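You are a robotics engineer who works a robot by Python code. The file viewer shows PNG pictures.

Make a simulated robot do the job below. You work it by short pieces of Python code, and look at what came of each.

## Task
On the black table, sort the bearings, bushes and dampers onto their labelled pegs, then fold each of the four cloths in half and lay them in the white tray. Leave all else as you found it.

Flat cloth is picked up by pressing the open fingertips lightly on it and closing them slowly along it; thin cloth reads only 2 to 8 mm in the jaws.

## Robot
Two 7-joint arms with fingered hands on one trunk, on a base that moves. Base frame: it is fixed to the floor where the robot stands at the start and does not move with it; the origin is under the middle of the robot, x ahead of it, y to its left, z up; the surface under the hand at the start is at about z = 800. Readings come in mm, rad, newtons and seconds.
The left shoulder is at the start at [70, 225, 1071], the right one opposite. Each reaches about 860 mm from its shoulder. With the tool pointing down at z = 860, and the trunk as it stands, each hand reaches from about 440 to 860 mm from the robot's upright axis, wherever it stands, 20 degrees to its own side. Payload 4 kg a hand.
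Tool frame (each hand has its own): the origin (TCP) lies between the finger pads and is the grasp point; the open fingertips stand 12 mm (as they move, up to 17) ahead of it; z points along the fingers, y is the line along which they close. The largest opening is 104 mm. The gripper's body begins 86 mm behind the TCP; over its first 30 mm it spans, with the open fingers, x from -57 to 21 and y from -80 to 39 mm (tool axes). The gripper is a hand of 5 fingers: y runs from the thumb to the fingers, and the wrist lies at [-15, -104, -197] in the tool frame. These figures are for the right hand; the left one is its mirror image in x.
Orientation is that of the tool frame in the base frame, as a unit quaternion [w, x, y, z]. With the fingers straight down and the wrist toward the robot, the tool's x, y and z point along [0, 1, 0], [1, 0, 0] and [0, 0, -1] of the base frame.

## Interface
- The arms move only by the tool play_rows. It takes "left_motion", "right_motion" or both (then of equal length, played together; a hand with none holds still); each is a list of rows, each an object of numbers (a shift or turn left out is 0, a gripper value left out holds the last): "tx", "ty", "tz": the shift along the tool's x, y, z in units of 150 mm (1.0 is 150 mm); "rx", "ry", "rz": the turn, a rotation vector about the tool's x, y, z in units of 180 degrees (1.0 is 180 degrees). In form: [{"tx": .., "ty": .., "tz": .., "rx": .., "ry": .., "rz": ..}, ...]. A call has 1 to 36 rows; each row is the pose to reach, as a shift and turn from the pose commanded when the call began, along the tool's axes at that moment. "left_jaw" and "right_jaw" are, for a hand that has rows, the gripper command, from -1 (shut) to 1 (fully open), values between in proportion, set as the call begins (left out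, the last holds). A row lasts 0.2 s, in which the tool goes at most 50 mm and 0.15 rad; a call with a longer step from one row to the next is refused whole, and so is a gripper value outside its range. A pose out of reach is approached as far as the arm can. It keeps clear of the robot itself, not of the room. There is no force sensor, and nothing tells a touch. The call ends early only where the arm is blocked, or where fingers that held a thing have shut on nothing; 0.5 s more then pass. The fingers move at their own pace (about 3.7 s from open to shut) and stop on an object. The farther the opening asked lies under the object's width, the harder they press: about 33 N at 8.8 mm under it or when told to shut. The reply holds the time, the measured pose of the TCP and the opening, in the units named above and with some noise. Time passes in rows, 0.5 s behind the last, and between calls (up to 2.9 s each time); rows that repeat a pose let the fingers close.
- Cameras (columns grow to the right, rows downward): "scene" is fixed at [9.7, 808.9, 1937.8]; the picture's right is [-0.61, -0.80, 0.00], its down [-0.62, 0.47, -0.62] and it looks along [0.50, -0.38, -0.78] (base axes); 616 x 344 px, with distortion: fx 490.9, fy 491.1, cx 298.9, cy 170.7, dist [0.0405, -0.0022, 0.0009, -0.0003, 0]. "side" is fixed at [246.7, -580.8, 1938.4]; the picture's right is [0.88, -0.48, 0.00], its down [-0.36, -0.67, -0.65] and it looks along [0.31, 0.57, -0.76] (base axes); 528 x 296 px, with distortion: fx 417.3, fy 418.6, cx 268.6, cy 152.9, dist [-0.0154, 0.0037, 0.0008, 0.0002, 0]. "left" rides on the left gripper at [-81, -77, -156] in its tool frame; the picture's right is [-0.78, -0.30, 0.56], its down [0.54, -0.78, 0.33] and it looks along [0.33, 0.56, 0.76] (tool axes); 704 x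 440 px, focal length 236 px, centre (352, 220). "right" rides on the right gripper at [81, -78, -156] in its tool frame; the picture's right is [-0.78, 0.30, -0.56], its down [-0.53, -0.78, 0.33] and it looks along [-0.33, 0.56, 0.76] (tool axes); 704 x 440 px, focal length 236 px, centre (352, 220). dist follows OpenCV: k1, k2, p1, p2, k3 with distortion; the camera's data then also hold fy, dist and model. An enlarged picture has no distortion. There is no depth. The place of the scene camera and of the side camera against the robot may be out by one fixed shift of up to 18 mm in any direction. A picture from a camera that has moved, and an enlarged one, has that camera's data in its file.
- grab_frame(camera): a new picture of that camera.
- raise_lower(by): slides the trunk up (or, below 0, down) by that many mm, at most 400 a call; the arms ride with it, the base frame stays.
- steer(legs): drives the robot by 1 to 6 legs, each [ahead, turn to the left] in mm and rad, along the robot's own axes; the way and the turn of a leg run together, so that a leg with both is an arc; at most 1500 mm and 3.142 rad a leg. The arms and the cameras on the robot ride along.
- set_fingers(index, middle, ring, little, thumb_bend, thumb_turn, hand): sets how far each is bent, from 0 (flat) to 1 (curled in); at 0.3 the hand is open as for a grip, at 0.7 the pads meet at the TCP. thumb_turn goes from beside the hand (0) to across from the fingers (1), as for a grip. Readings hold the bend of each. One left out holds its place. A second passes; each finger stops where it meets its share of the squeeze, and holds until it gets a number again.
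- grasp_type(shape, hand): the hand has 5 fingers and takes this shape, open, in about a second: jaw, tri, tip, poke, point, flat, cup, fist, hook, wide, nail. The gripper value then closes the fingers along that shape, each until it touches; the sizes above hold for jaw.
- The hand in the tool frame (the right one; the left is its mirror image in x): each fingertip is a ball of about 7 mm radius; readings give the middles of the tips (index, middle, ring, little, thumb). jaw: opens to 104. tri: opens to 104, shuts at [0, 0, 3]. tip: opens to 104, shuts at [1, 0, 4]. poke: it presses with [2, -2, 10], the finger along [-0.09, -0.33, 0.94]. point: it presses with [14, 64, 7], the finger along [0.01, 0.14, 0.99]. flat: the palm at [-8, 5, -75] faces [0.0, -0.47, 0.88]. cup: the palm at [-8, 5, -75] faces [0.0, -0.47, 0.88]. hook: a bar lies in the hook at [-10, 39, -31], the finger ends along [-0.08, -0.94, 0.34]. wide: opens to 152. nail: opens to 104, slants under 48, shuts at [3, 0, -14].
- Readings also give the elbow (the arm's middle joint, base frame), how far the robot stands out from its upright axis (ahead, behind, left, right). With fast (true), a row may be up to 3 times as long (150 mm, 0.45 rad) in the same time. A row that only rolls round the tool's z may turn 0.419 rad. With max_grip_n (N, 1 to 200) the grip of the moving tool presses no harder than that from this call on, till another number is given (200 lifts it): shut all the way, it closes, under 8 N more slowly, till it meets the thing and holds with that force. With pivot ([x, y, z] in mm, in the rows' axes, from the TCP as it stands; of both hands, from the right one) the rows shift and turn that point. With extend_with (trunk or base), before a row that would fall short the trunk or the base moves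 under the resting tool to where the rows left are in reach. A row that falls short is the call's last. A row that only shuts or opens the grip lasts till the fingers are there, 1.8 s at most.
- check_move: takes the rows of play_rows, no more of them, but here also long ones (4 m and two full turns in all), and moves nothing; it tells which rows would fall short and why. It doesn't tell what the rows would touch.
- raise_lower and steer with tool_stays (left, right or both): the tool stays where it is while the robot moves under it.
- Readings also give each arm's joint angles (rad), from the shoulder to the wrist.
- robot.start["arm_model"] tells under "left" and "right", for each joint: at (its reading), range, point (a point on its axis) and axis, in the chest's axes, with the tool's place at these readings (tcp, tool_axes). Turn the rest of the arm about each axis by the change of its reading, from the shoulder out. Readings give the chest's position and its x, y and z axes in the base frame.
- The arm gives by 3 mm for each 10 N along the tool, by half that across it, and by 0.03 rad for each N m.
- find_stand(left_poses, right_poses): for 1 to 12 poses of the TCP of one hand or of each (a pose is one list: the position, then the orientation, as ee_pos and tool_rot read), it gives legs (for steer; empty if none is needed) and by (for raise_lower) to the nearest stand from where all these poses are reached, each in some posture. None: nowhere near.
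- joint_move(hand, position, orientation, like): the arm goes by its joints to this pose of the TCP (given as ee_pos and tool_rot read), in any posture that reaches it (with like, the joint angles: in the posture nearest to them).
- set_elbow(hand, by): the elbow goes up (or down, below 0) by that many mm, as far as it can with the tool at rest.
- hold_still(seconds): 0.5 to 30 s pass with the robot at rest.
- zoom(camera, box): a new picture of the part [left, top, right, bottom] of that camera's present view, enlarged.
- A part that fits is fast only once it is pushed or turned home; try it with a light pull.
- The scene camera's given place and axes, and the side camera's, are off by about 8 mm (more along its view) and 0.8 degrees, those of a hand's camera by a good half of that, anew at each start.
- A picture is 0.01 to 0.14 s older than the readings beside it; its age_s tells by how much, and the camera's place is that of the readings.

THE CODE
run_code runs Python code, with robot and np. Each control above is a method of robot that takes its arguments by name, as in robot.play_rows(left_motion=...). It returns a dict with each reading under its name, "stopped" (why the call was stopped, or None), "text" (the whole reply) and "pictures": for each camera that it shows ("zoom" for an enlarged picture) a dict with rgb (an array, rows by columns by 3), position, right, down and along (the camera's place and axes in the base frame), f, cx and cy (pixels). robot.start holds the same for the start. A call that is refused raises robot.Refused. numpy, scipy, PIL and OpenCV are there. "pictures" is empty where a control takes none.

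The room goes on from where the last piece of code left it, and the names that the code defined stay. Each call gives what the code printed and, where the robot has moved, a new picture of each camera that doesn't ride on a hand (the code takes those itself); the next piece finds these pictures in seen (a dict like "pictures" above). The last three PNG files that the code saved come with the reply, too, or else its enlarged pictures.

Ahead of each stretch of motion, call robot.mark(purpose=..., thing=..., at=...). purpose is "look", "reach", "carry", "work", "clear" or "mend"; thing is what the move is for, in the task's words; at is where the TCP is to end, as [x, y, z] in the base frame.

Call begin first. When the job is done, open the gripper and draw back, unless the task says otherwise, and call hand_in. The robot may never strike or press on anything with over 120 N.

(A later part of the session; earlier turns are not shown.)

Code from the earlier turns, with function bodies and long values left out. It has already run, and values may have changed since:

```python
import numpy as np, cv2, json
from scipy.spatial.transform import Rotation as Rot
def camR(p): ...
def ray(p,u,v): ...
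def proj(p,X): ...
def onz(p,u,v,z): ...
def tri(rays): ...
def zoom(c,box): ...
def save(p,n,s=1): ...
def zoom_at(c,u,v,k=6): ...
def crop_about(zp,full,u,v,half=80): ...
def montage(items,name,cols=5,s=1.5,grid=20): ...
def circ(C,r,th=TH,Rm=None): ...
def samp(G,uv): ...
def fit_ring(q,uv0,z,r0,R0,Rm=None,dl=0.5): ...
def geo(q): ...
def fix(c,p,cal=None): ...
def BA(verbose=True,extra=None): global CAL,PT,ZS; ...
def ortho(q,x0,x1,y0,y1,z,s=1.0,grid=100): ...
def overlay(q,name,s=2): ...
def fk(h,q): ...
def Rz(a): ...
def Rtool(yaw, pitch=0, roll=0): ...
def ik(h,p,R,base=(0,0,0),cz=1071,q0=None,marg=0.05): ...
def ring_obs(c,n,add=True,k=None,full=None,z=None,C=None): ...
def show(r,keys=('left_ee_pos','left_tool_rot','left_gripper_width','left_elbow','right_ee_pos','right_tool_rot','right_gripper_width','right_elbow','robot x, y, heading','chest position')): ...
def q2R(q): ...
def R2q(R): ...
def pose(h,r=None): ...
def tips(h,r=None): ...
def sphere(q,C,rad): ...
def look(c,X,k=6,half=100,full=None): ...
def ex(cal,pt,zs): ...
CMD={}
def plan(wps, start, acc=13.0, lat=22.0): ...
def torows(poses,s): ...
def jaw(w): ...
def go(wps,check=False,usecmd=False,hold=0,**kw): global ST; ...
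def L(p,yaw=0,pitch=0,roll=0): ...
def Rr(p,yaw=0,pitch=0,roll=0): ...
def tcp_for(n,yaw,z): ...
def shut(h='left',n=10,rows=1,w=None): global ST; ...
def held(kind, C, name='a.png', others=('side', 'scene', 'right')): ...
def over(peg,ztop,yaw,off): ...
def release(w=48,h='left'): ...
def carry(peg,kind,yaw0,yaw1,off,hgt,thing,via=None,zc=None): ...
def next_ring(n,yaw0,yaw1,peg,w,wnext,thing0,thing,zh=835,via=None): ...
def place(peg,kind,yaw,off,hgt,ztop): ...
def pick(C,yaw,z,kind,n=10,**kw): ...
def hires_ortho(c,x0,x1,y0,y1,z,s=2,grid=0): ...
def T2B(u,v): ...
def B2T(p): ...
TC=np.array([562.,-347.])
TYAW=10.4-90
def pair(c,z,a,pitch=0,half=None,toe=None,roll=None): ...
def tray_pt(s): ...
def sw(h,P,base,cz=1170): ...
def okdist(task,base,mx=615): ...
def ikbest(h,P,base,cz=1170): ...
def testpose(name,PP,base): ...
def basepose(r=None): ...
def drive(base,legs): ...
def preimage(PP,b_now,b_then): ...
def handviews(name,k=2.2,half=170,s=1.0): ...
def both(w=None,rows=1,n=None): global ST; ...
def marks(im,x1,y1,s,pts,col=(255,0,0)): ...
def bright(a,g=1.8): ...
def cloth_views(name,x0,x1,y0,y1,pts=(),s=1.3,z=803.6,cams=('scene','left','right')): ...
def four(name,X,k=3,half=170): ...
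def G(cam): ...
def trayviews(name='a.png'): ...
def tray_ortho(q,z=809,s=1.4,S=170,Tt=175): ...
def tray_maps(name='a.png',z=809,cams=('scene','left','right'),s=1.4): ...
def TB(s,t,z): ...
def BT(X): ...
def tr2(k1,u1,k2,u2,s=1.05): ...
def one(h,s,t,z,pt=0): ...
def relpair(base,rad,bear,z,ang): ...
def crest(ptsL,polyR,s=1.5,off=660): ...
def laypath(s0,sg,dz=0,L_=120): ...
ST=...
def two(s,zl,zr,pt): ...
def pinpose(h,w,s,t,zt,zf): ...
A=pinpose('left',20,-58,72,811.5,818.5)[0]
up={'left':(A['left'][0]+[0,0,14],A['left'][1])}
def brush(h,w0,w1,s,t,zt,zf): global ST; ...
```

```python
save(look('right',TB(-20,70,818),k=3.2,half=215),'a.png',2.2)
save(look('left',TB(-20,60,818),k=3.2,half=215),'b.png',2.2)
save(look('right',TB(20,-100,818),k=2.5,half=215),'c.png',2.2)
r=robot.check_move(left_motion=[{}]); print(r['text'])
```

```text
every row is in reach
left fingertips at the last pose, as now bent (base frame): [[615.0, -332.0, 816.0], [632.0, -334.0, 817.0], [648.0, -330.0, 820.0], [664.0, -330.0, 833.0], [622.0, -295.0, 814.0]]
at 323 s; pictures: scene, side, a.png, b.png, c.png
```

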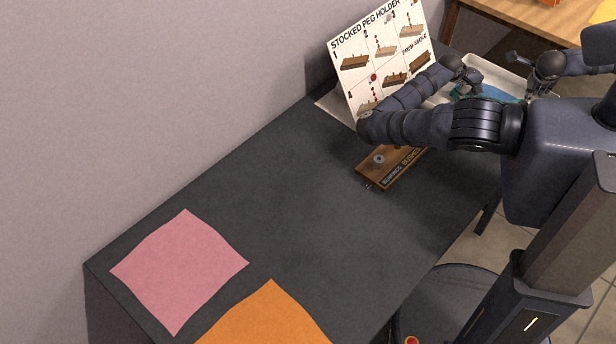

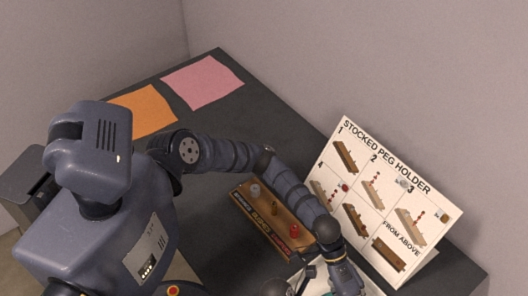

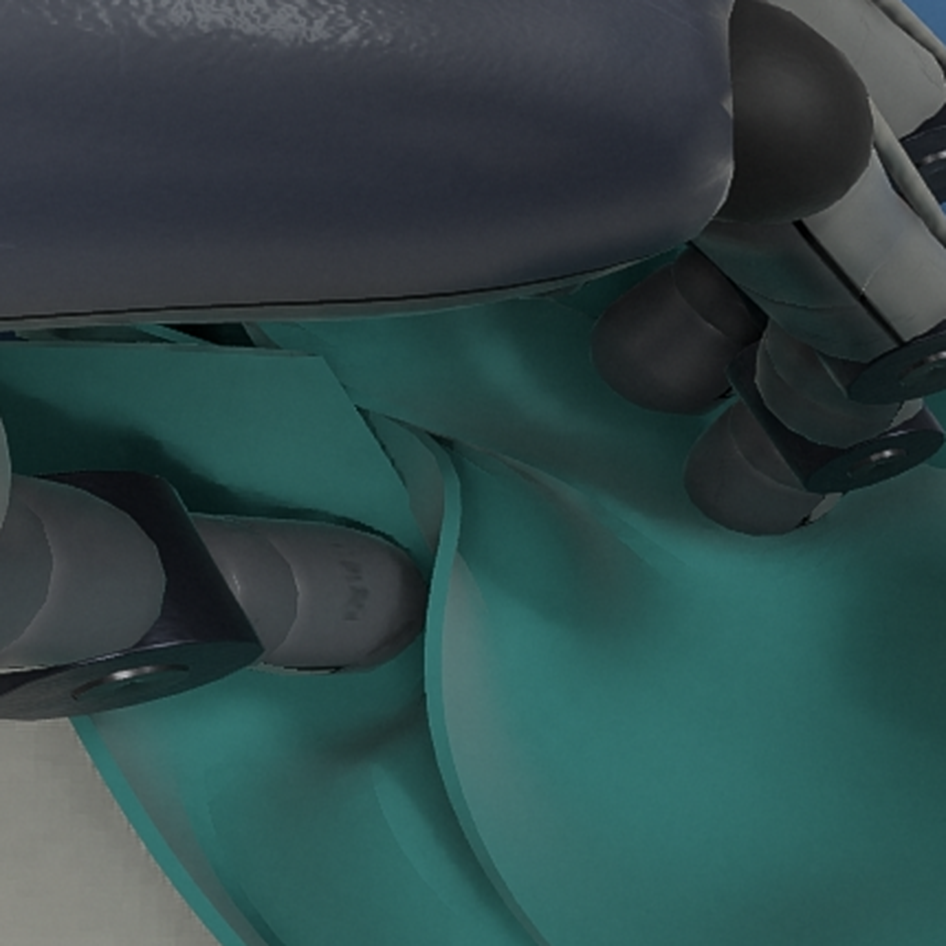

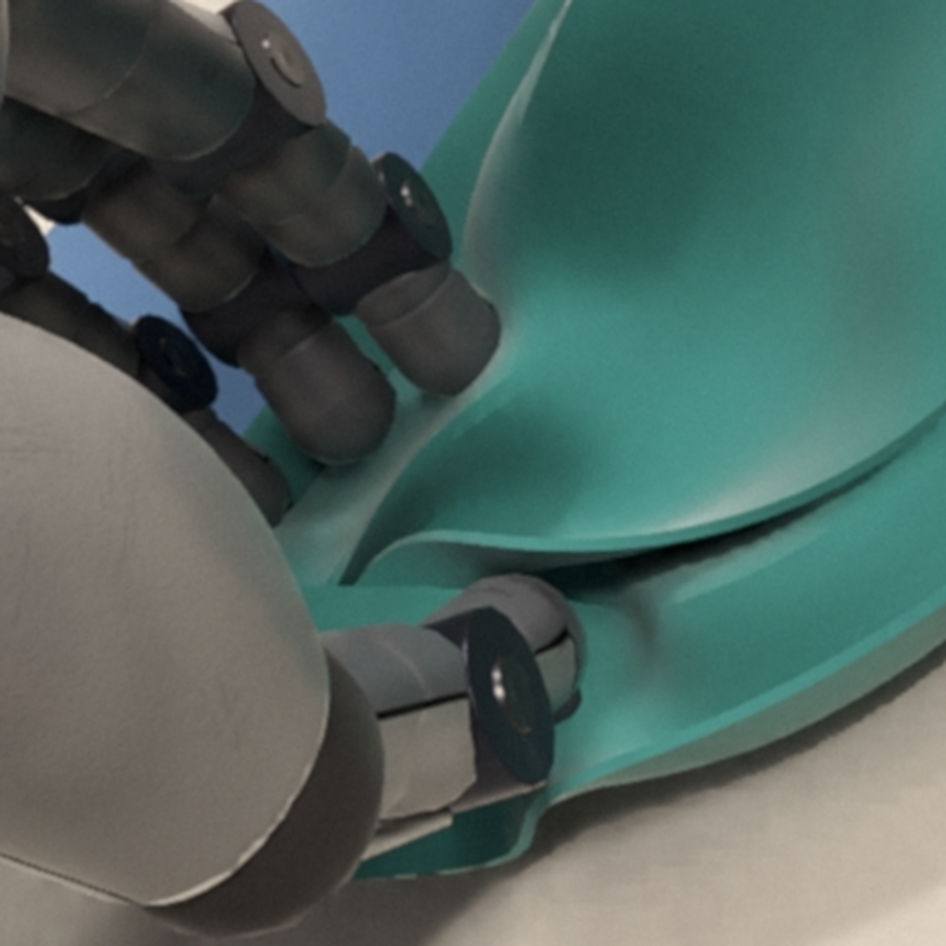

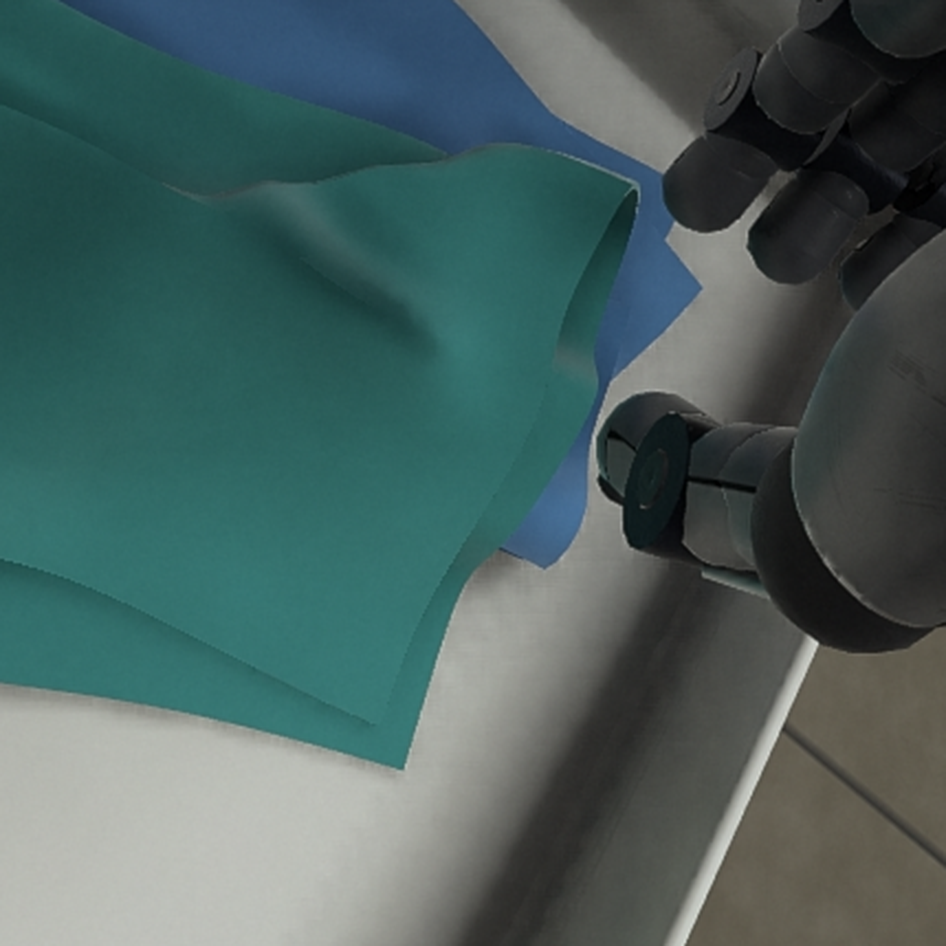

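```python
qr=G('right'); 
zr=fix('right',zoom_at('right',*proj(qr,TB(-20,-90,809))[0],3.0))
im=tray_ortho(zr,808.5,3.0,S=70,Tt=150)
save(im[:,450:],'a.png',2)
def Rh(h,toe,pt,roll=0):
    s=1 if h=='left' else -1
    return Rz(TYAW)@Rot.from_euler('y',-pt,degrees=True).as_matrix()@Rtool(-s*toe,0,-s*roll)
for toe in(12,20,28):
    for t in(-85,-95):
        print(toe,t); r=go([({'right':(TB(-15,t,817),Rh('right',toe,3))},20,0)],check=True)
print(BT(pose('left')[0]))
```

```text
12 -85
6 rows: every row is in reach
right fingertips at the last pose, as now bent (base frame): [[489.0, -364.0, 814.0], [472.0, -371.0, 814.0], [459.0, -378.0, 818.0], [445.0, -384.0, 830.0], [468.0, -329.0, 813.0]]
12 -95
6 rows: every row is in reach
right fingertips at the last pose, as now bent (base frame): [[479.0, -366.0, 814.0], [462.0, -373.0, 814.0], [449.0, -379.0, 818.0], [435.0, -385.0, 830.0], [458.0, -331.0, 813.0]]
20 -85
6 rows: every row is in reach
right fingertips at the last pose, as now bent (base frame): [[491.0, -362.0, 814.0], [476.0, -371.0, 814.0], [463.0, -380.0, 818.0], [450.0, -387.0, 831.0], [465.0, -330.0, 813.0]]
20 -95
6 rows: every row is in reach
right fingertips at the last pose, as now bent (base frame): [[481.0, -364.0, 814.0], [466.0, -373.0, 814.0], [453.0, -381.0, 818.0], [441.0, -389.0, 831.0], [455.0, -332.0, 813.0]]
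28 -85
6 rows: every row is in reach
right fingertips at the last pose, as now bent (base frame): [[493.0, -360.0, 814.0], [479.0, -371.0, 814.0], [468.0, -381.0, 818.0], [456.0, -391.0, 831.0], [463.0, -332.0, 813.0]]
28 -95
6 rows: every row is in reach
right fingertips at the last pose, as now bent (base frame): [[483.0, -362.0, 814.0], [469.0, -373.0, 814.0], [458.0, -383.0, 818.0], [446.0, -392.0, 831.0], [453.0, -333.0, 813.0]]
[-20.44828082  63.63676462 818.9       ]
at 323 s; pictures: scene, side, a.png
```

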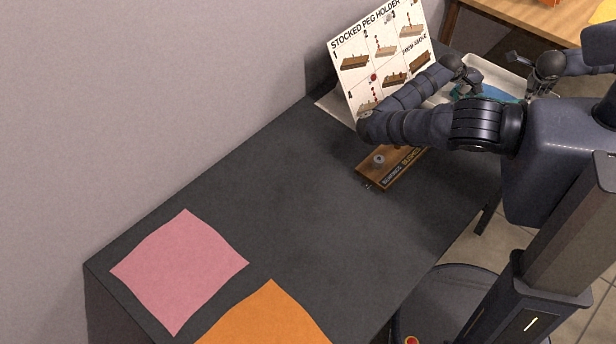

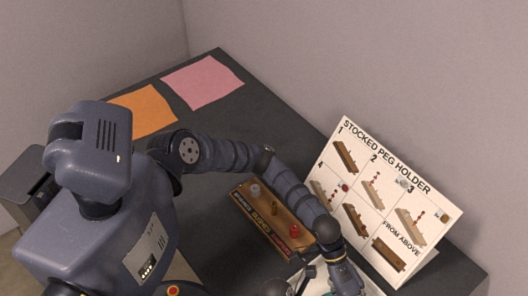

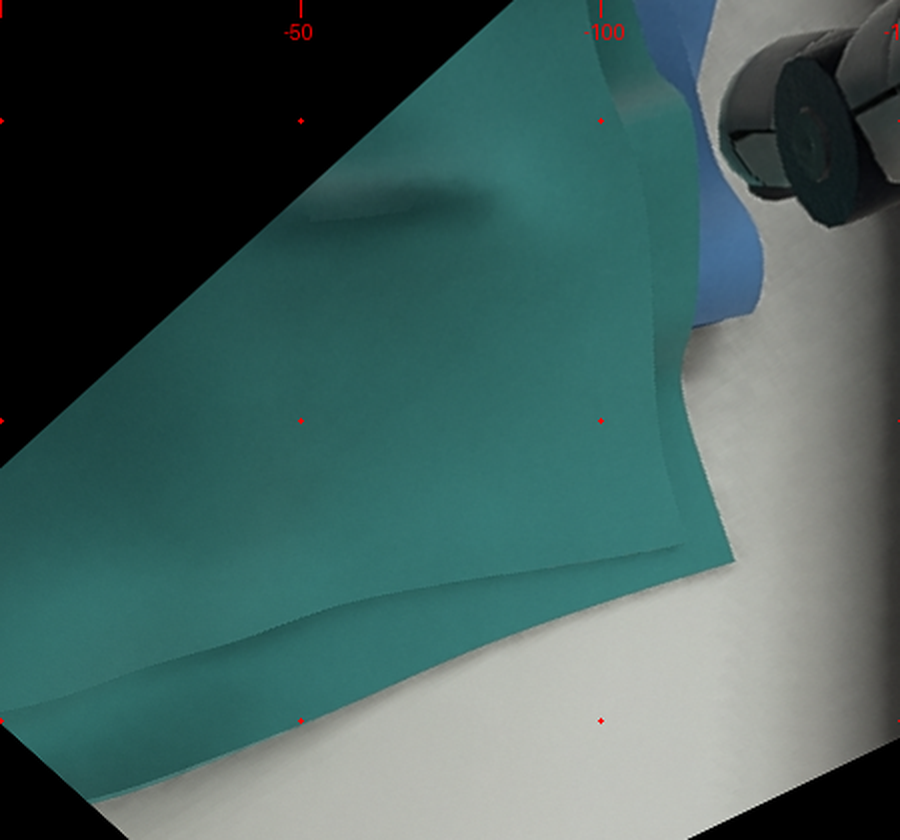

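```python
robot.mark(purpose='mend',thing='green cloth',at=TB(-24,64,821).round().tolist())
hov={'right':(TB(-16,-90,842),Rh('right',22,3))}
L1={'left':(TB(-22,64,821.5),Rh('left',12,3))}
r=go([({**L1,**hov},10,0)],usecmd=True,left_jaw=-1.0,right_jaw=jaw(26),max_grip_n=20,hold=1)
print(ST['left_fingertips'])
save(look('right',TB(-20,65,820),k=3.0,half=215),'a.png',2.0)
save(look('left',TB(-20,50,818),k=2.5,half=215),'b.png',2.0)
save(robot.grab_frame(camera='right')['pictures']['right'],'c.png',1.4)
```

```text
left 9 rows t 325.6 at [ 621.5 -314.2  822.3] err [ 0.5 -0.4  0.8] rot [-0.15  0.24  0.1 ] w 0.9 elbow [616.0, 106.0, 965.0]
right 9 rows t 325.6 at [ 470.  -347.5  842.5] err [-0.6  0.   0.5] rot [-0.3  -0.17 -0.1 ] w 26.4 elbow [214.0, -478.0, 1149.0]
[[-10.1, 6.9, 4.4], [10.2, 4.6, 3.7], [28.6, 1.3, 0.3], [42.5, 2.5, -12.8], [-4.2, -5.7, 0.4]]
at 326 s; pictures: scene, side, a.png, b.png, c.png
```

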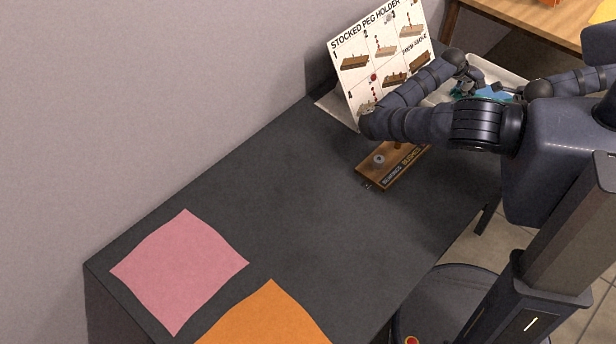

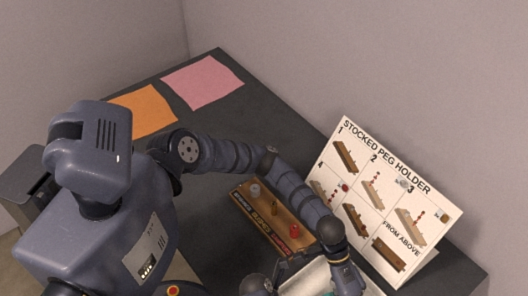

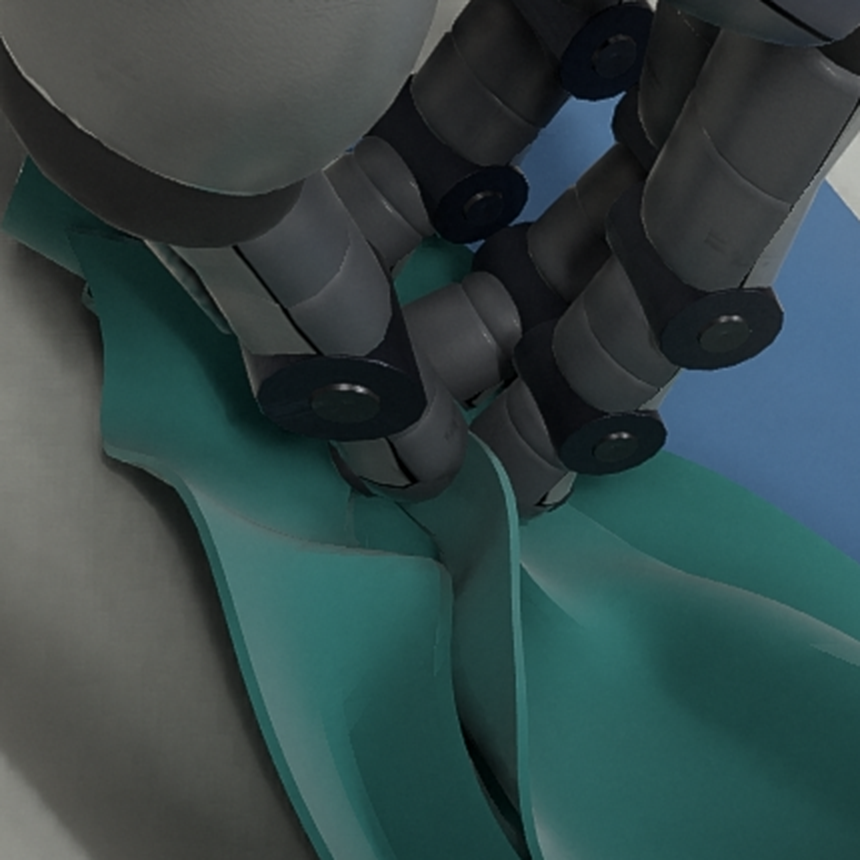

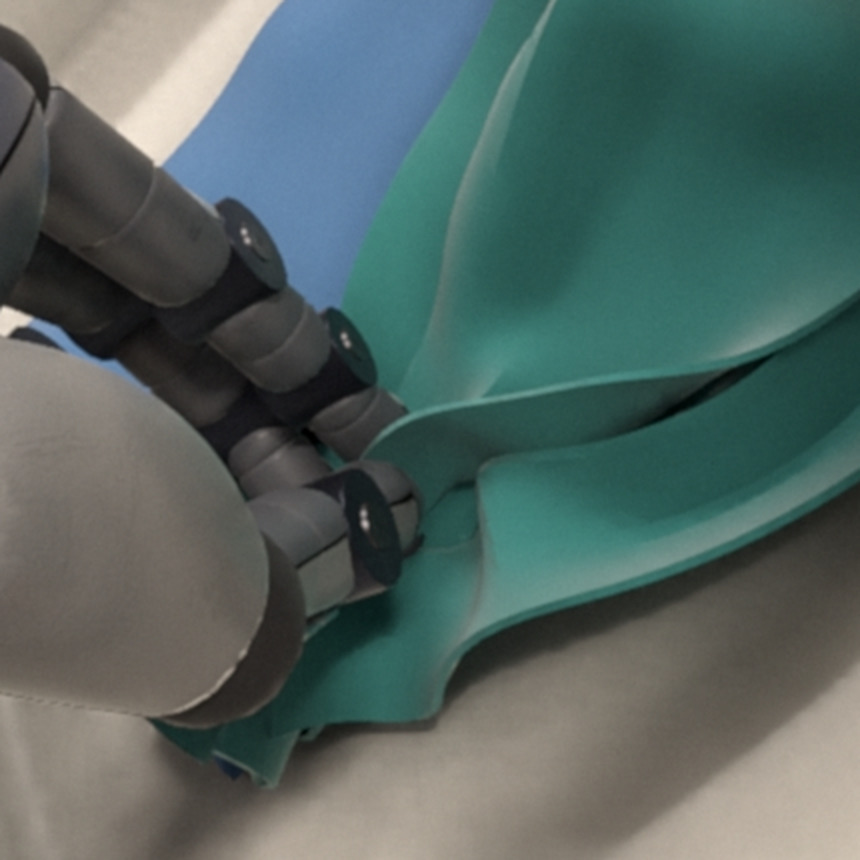

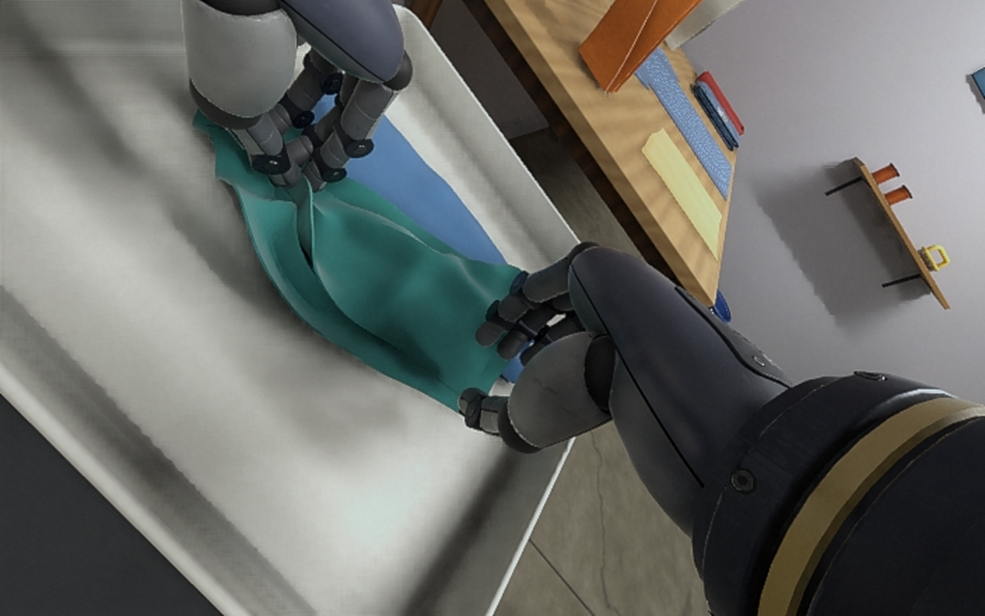

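```python
save(look('left',TB(-20,-85,815),k=4.0,half=215),'a.png',2.0)
save(look('right',TB(-20,-75,812),k=3.0,half=215),'b.png',2.0)
tray_maps('c.png',z=809,s=2,cams=('left','right'))
```

```text
at 326 s; pictures: a.png, b.png, c.png
```

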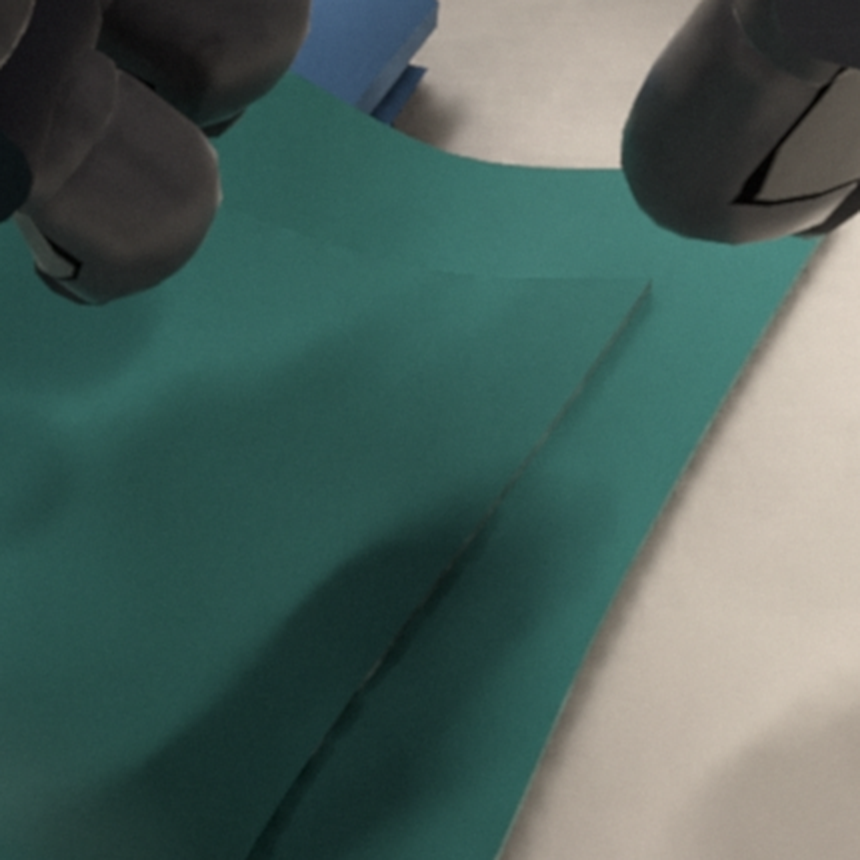

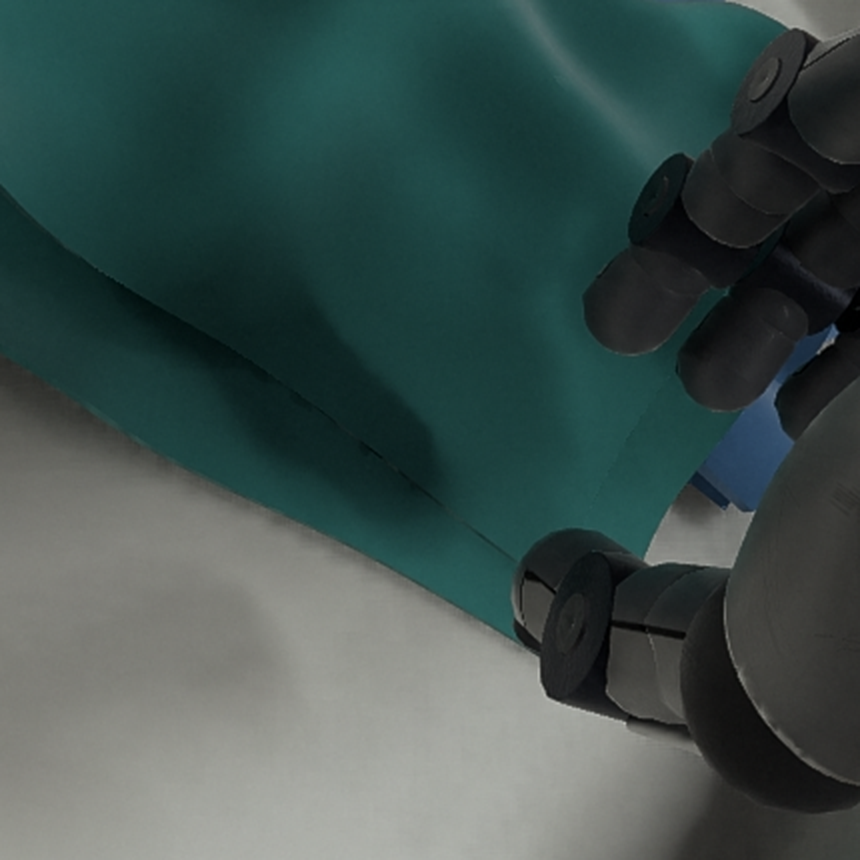

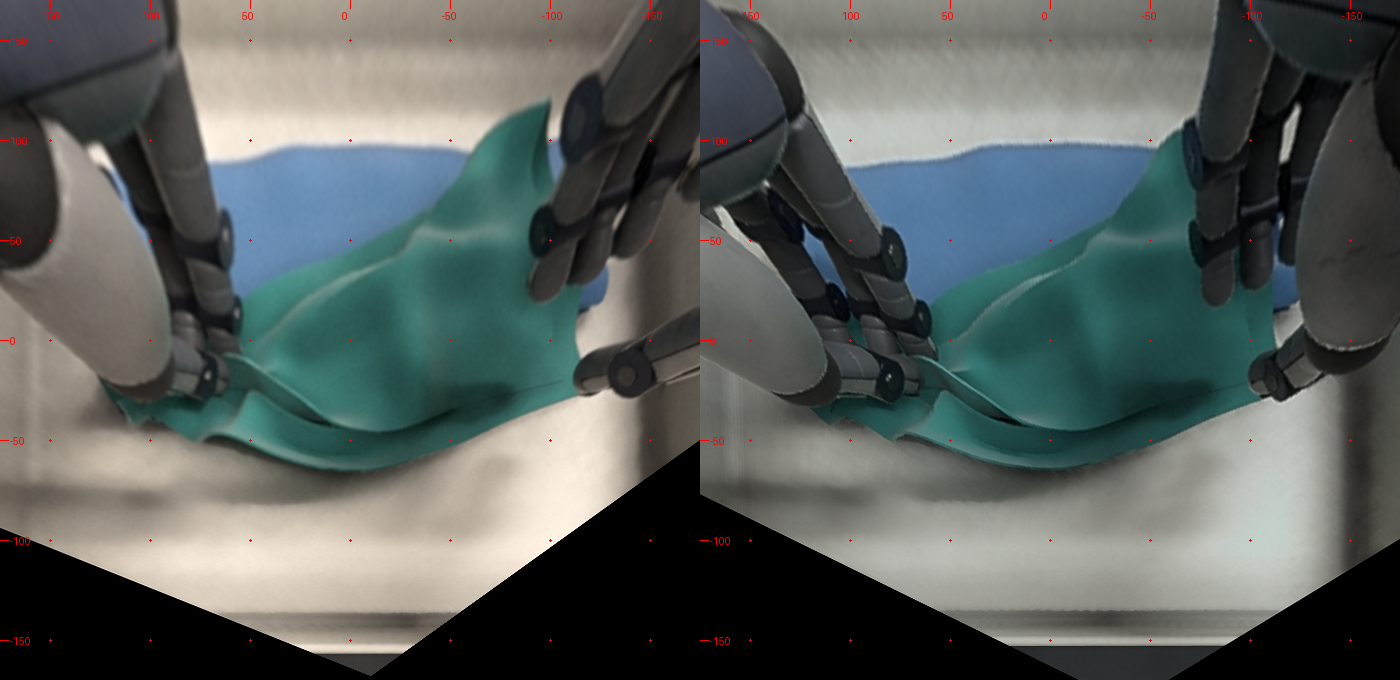

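```python
def pinp(h,w,s,t,zt,zf,toe):
    sg=1 if h=='left' else -1
    th=np.array([0,-(w/2+8),2.4]); fi=np.array([sg*11,w/2+7,4.4]); best=None
    for pt in np.linspace(-25,30,221):
        R=Rh(h,toe,pt); e=abs((R@(fi-th))[2]-(zf-zt))
        if best is None or e<best[0]: best=(e,pt,R)
    R=best[2]; return {h:(TB(s,t,zt)-R@th,R)}
def tipsT(h):
    p,R=pose(h); return np.array([BT(p+R@l) for l in np.array(ST[h+'_fingertips'])]).round(1)
A=pinp('right',30,-35,-86,812.8,814.8,22)
robot.mark(purpose='mend',thing='green cloth',at=A['right'][0].round().tolist())
r=go([({'right':(A['right'][0]+[0,0,8],A['right'][1])},10,3),(A,4,0)],usecmd=True,right_jaw=jaw(30))
print(tipsT('right'))
B=pinp('right',13,-35,-86,813.2,814.8,22)
r=go([(B,2.8,0)],usecmd=True,right_jaw=jaw(13))
print(tipsT('right'))
save(look('left',TB(-22,-82,815),k=4.0,half=215),'a.png',2.0)
save(look('right',TB(-22,-75,812),k=3.0,half=215),'b.png',2.0)
```

```text
right 5 rows t 327.4 at [ 483.2 -347.3  819.1] err [-0.2 -0.1  2.1] rot [-0.05 -0.07 -0.1 ] w 30.1 elbow [226.0, -467.0, 1132.0]
[[   3.9  -63.9  816.9]
 [  10.6  -79.9  817.3]
 [  17.5  -94.4  821.6]
 [  23.5 -108.8  834.5]
 [ -34.8  -86.5  814.5]]
right 4 rows t 328.8 at [ 478.9 -340.3  817.7] err [ 0.1 -0.3  0.5] rot [-0.19  0.07  0.07] w 12.7 elbow [233.0, -461.0, 1133.1]
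[[ -16.5  -72.7  816.1]
 [  -9.8  -87.5  817.4]
 [  -4.5 -102.   819.2]
 [   2.5 -117.2  833.4]
 [ -24.   -80.7  819.2]]
at 329 s; pictures: scene, side, a.png, b.png
```

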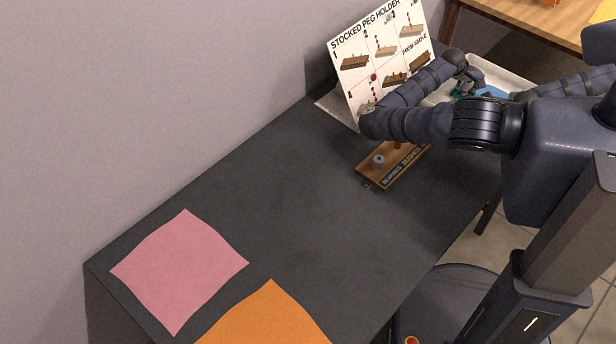

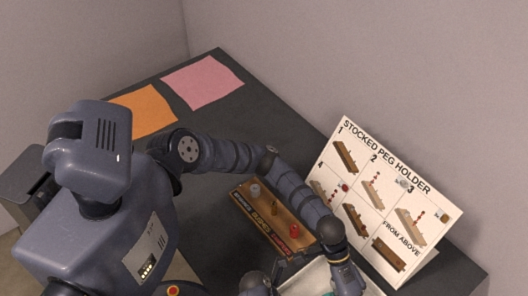

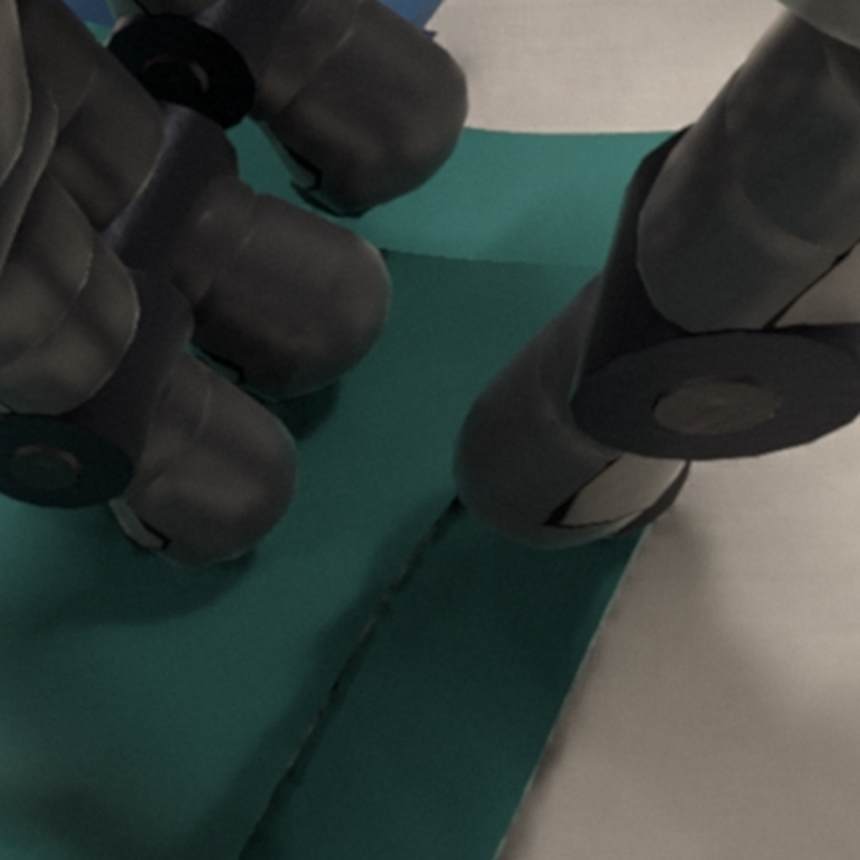

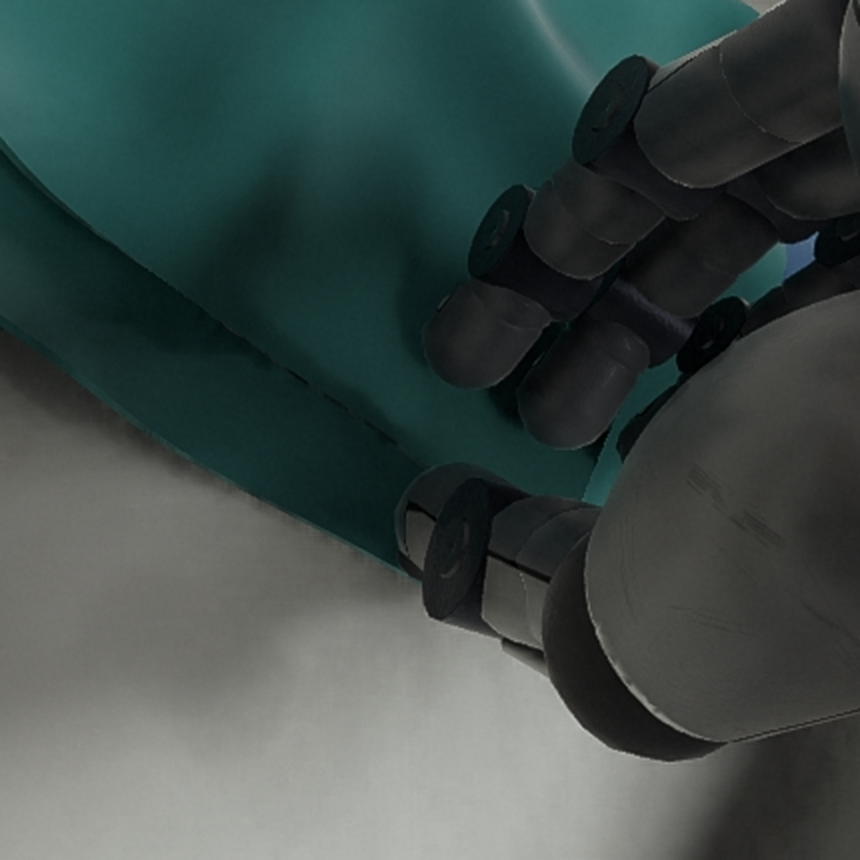

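```python
A=pinp('right',32,-36,-86,813.3,812.3,22)
robot.mark(purpose='mend',thing='green cloth',at=A['right'][0].round().tolist())
r=go([({'right':(CMD['right'][0]+[0,0,7],CMD['right'][1])},5,2),({'right':(A['right'][0]+[0,0,8],A['right'][1])},4,2),(A,4,0)],usecmd=True,right_jaw=jaw(32))
print(tipsT('right'))
B=pinp('right',14,-36,-86,813.3,812.3,22)
r=go([(B,2.8,0)],usecmd=True,right_jaw=jaw(14))
print(tipsT('right'))
save(look('left',TB(-22,-82,815),k=4.0,half=215),'a.png',2.0)
save(look('right',TB(-22,-75,812),k=3.0,half=215),'b.png',2.0)
```

```text
right 11 rows t 331.8 at [ 484.1 -347.9  818.8] err [ 0.3 -0.6  2.6] rot [-0.31 -0.22  0.01] w 33.8 elbow [218.0, -473.0, 1132.0]
[[   6.   -62.4  815.6]
 [  11.9  -78.5  816.7]
 [  18.9  -94.   818.3]
 [  26.2 -106.6  831.9]
 [ -35.3  -85.6  815.5]]
right 4 rows t 333.1 at [ 479.2 -339.5  817.1] err [0.3 0.2 1. ] rot [ 0.18 -0.13  0.01] w 14.3 elbow [220.0, -471.0, 1130.0]
[[ -15.1  -71.   815.7]
 [  -8.3  -86.   815.6]
 [  -3.  -102.6  818. ]
 [   5.1 -115.   830.3]
 [ -27.7  -80.6  818.4]]
at 333 s; pictures: scene, side, a.png, b.png
```

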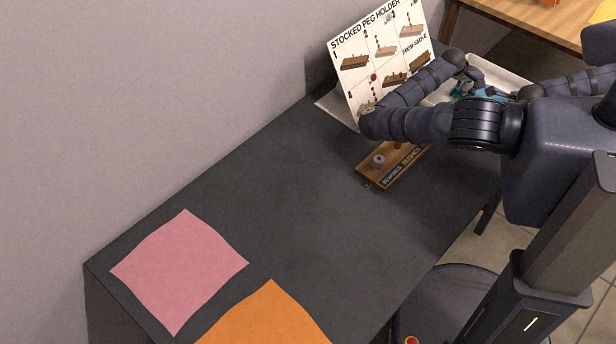

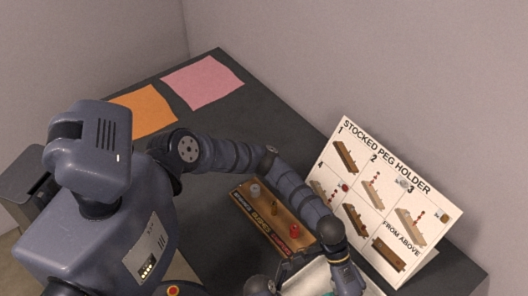

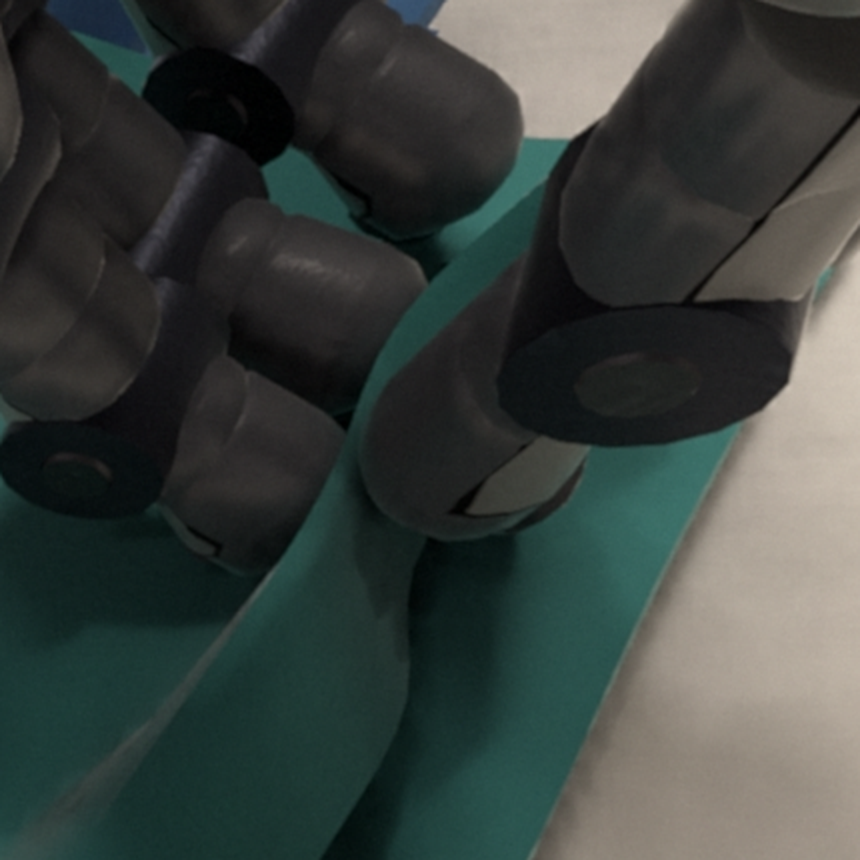

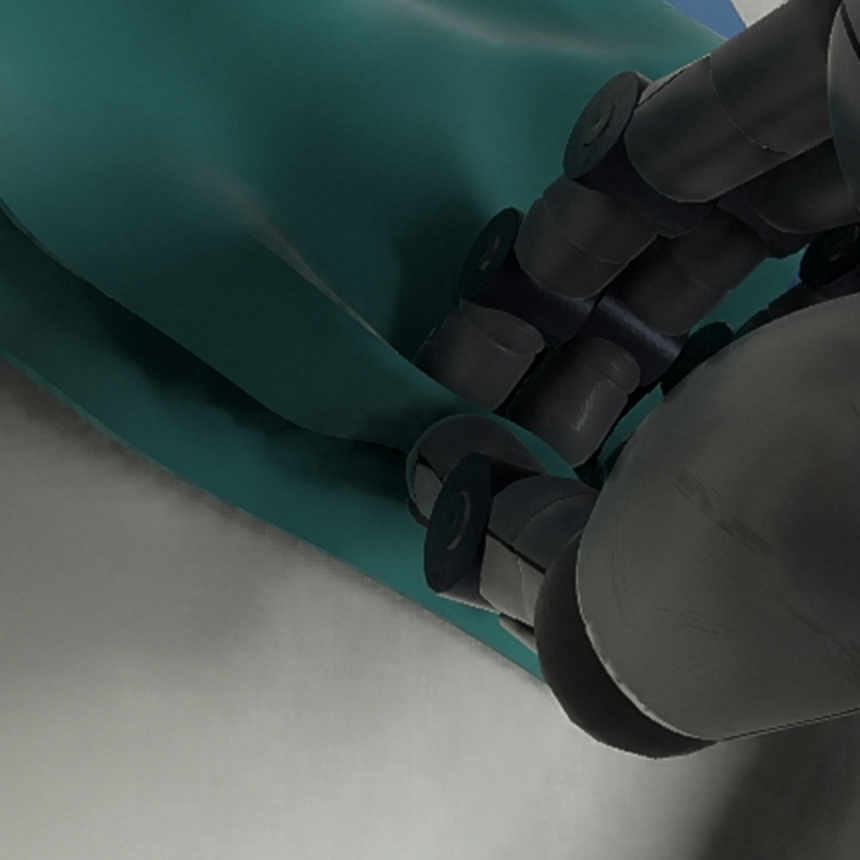

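```python
shut('right',n=20,rows=1)
U={'left':(TB(-12,64,862),Rh('left',14,2)),'right':(TB(-12,-82,860),Rh('right',22,2))}
robot.mark(purpose='mend',thing='green cloth',at=U['left'][0].round().tolist())
r=go([(U,7,0)],usecmd=True)
def hv(name='c.png',s=1.4): save(np.vstack([robot.grab_frame(camera='left')['pictures']['left']['rgb'],robot.grab_frame(camera='right')['pictures']['right']['rgb']]),name,s)
hv()
save(look('left',TB(-15,-82,835),k=2.2,half=215),'a.png',2.0)
save(look('right',TB(-15,70,835),k=2.2,half=215),'b.png',2.0)
```

```text
t 333.8 None w 8.7 [479.1, -339.7, 817.5] [[7.0, 10.1, 2.6], [-11.4, 9.5, 2.9], [-28.0, 6.5, -0.8], [-42.5, 7.9, -12.0], [2.5, -4.1, -0.1]]
left 7 rows t 335.6 at [ 623.  -323.9  862.1] err [ 0.2 -0.3  0.1] rot [-0.33  0.32  0.04] w 0.0 elbow [627.0, 88.0, 979.0]
right 7 rows t 335.6 at [ 479.5 -350.3  860.4] err [ 0.3 -0.3  0.4] rot [0.11 0.18 0.01] w 3.4 elbow [213.0, -480.0, 1158.0]
at 336 s; pictures: scene, side, c.png, a.png, b.png
```

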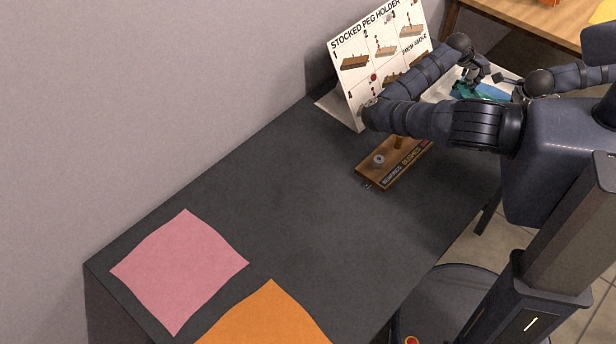

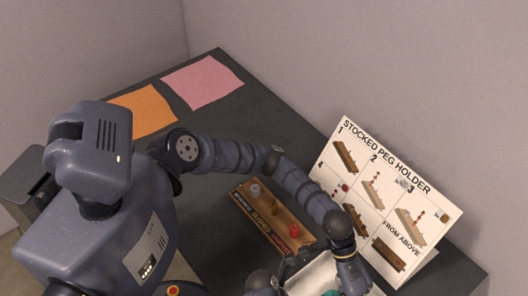

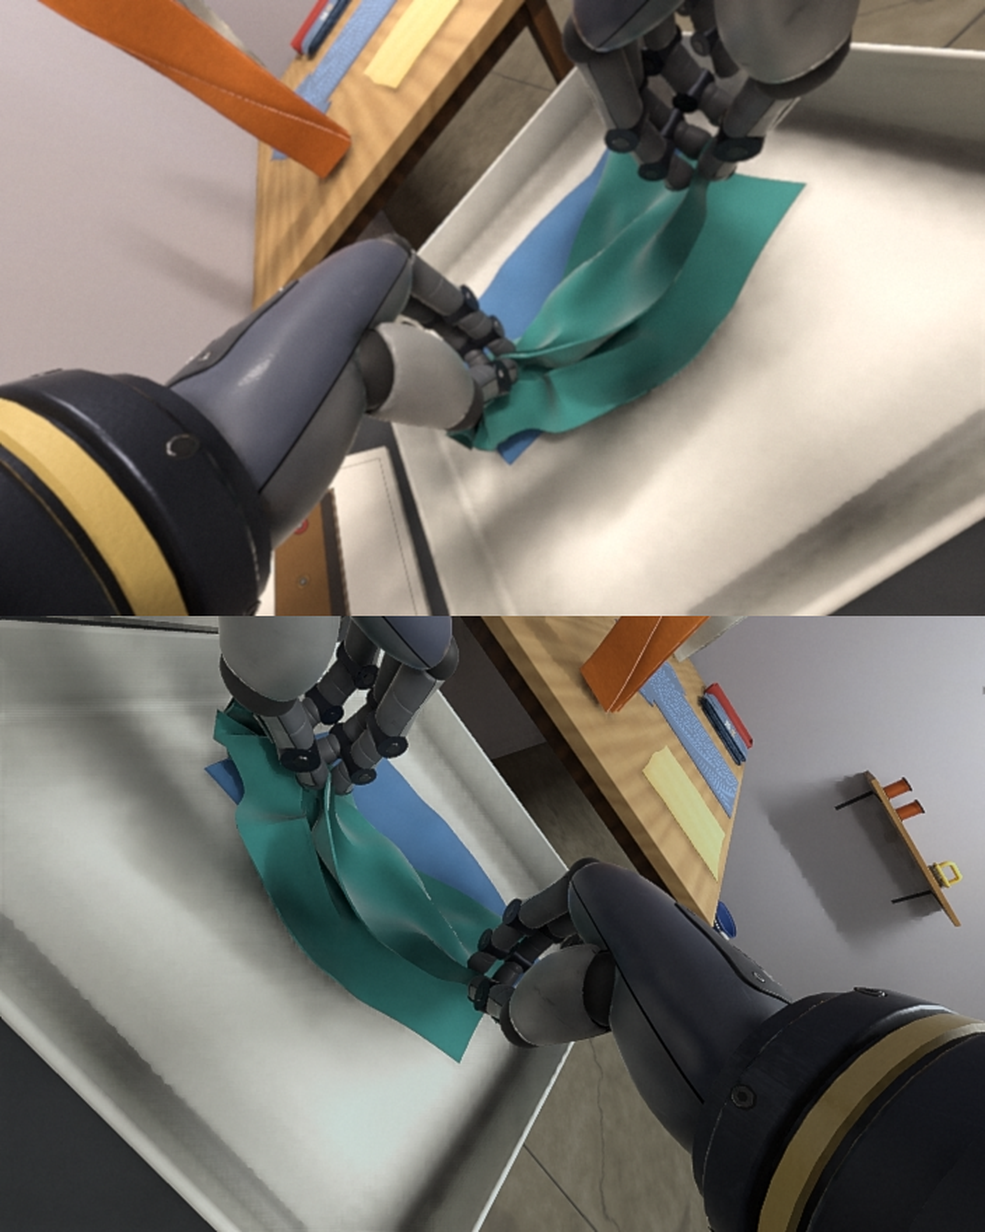

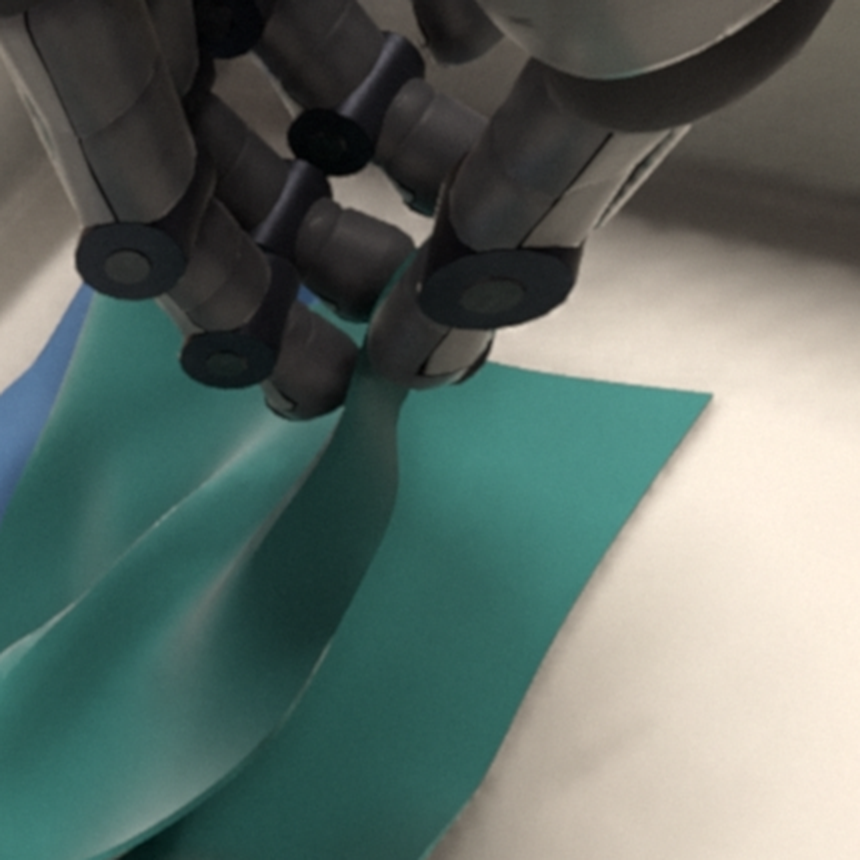

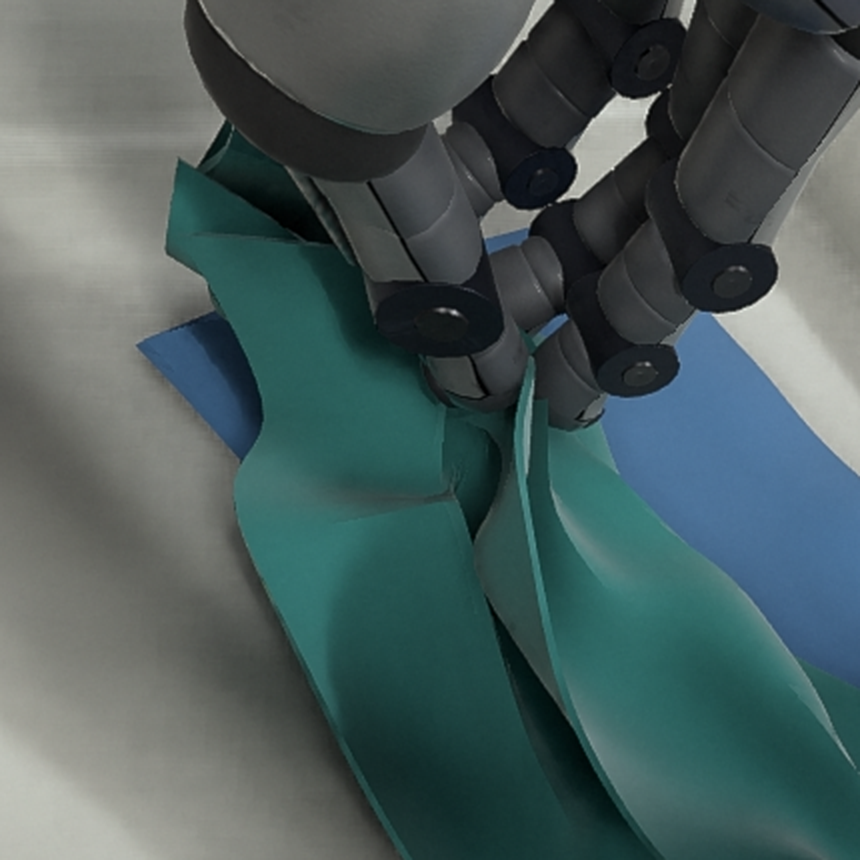

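```python
save(look('scene',TB(-15,85,845),k=6,half=172),'a.png',2.8)
save(look('right',TB(-22,90,852),k=4.5,half=215),'b.png',2.2)
save(look('left',TB(-25,75,850),k=3,half=215),'c.png',2.2)
print(ST['left_fingertips'])
```

```text
[[-5.5, 7.8, 4.2], [10.3, 3.6, 4.1], [28.9, -0.1, -0.1], [42.6, 2.2, -12.9], [-1.8, -4.8, 1.6]]
at 336 s; pictures: a.png, b.png, c.png
```

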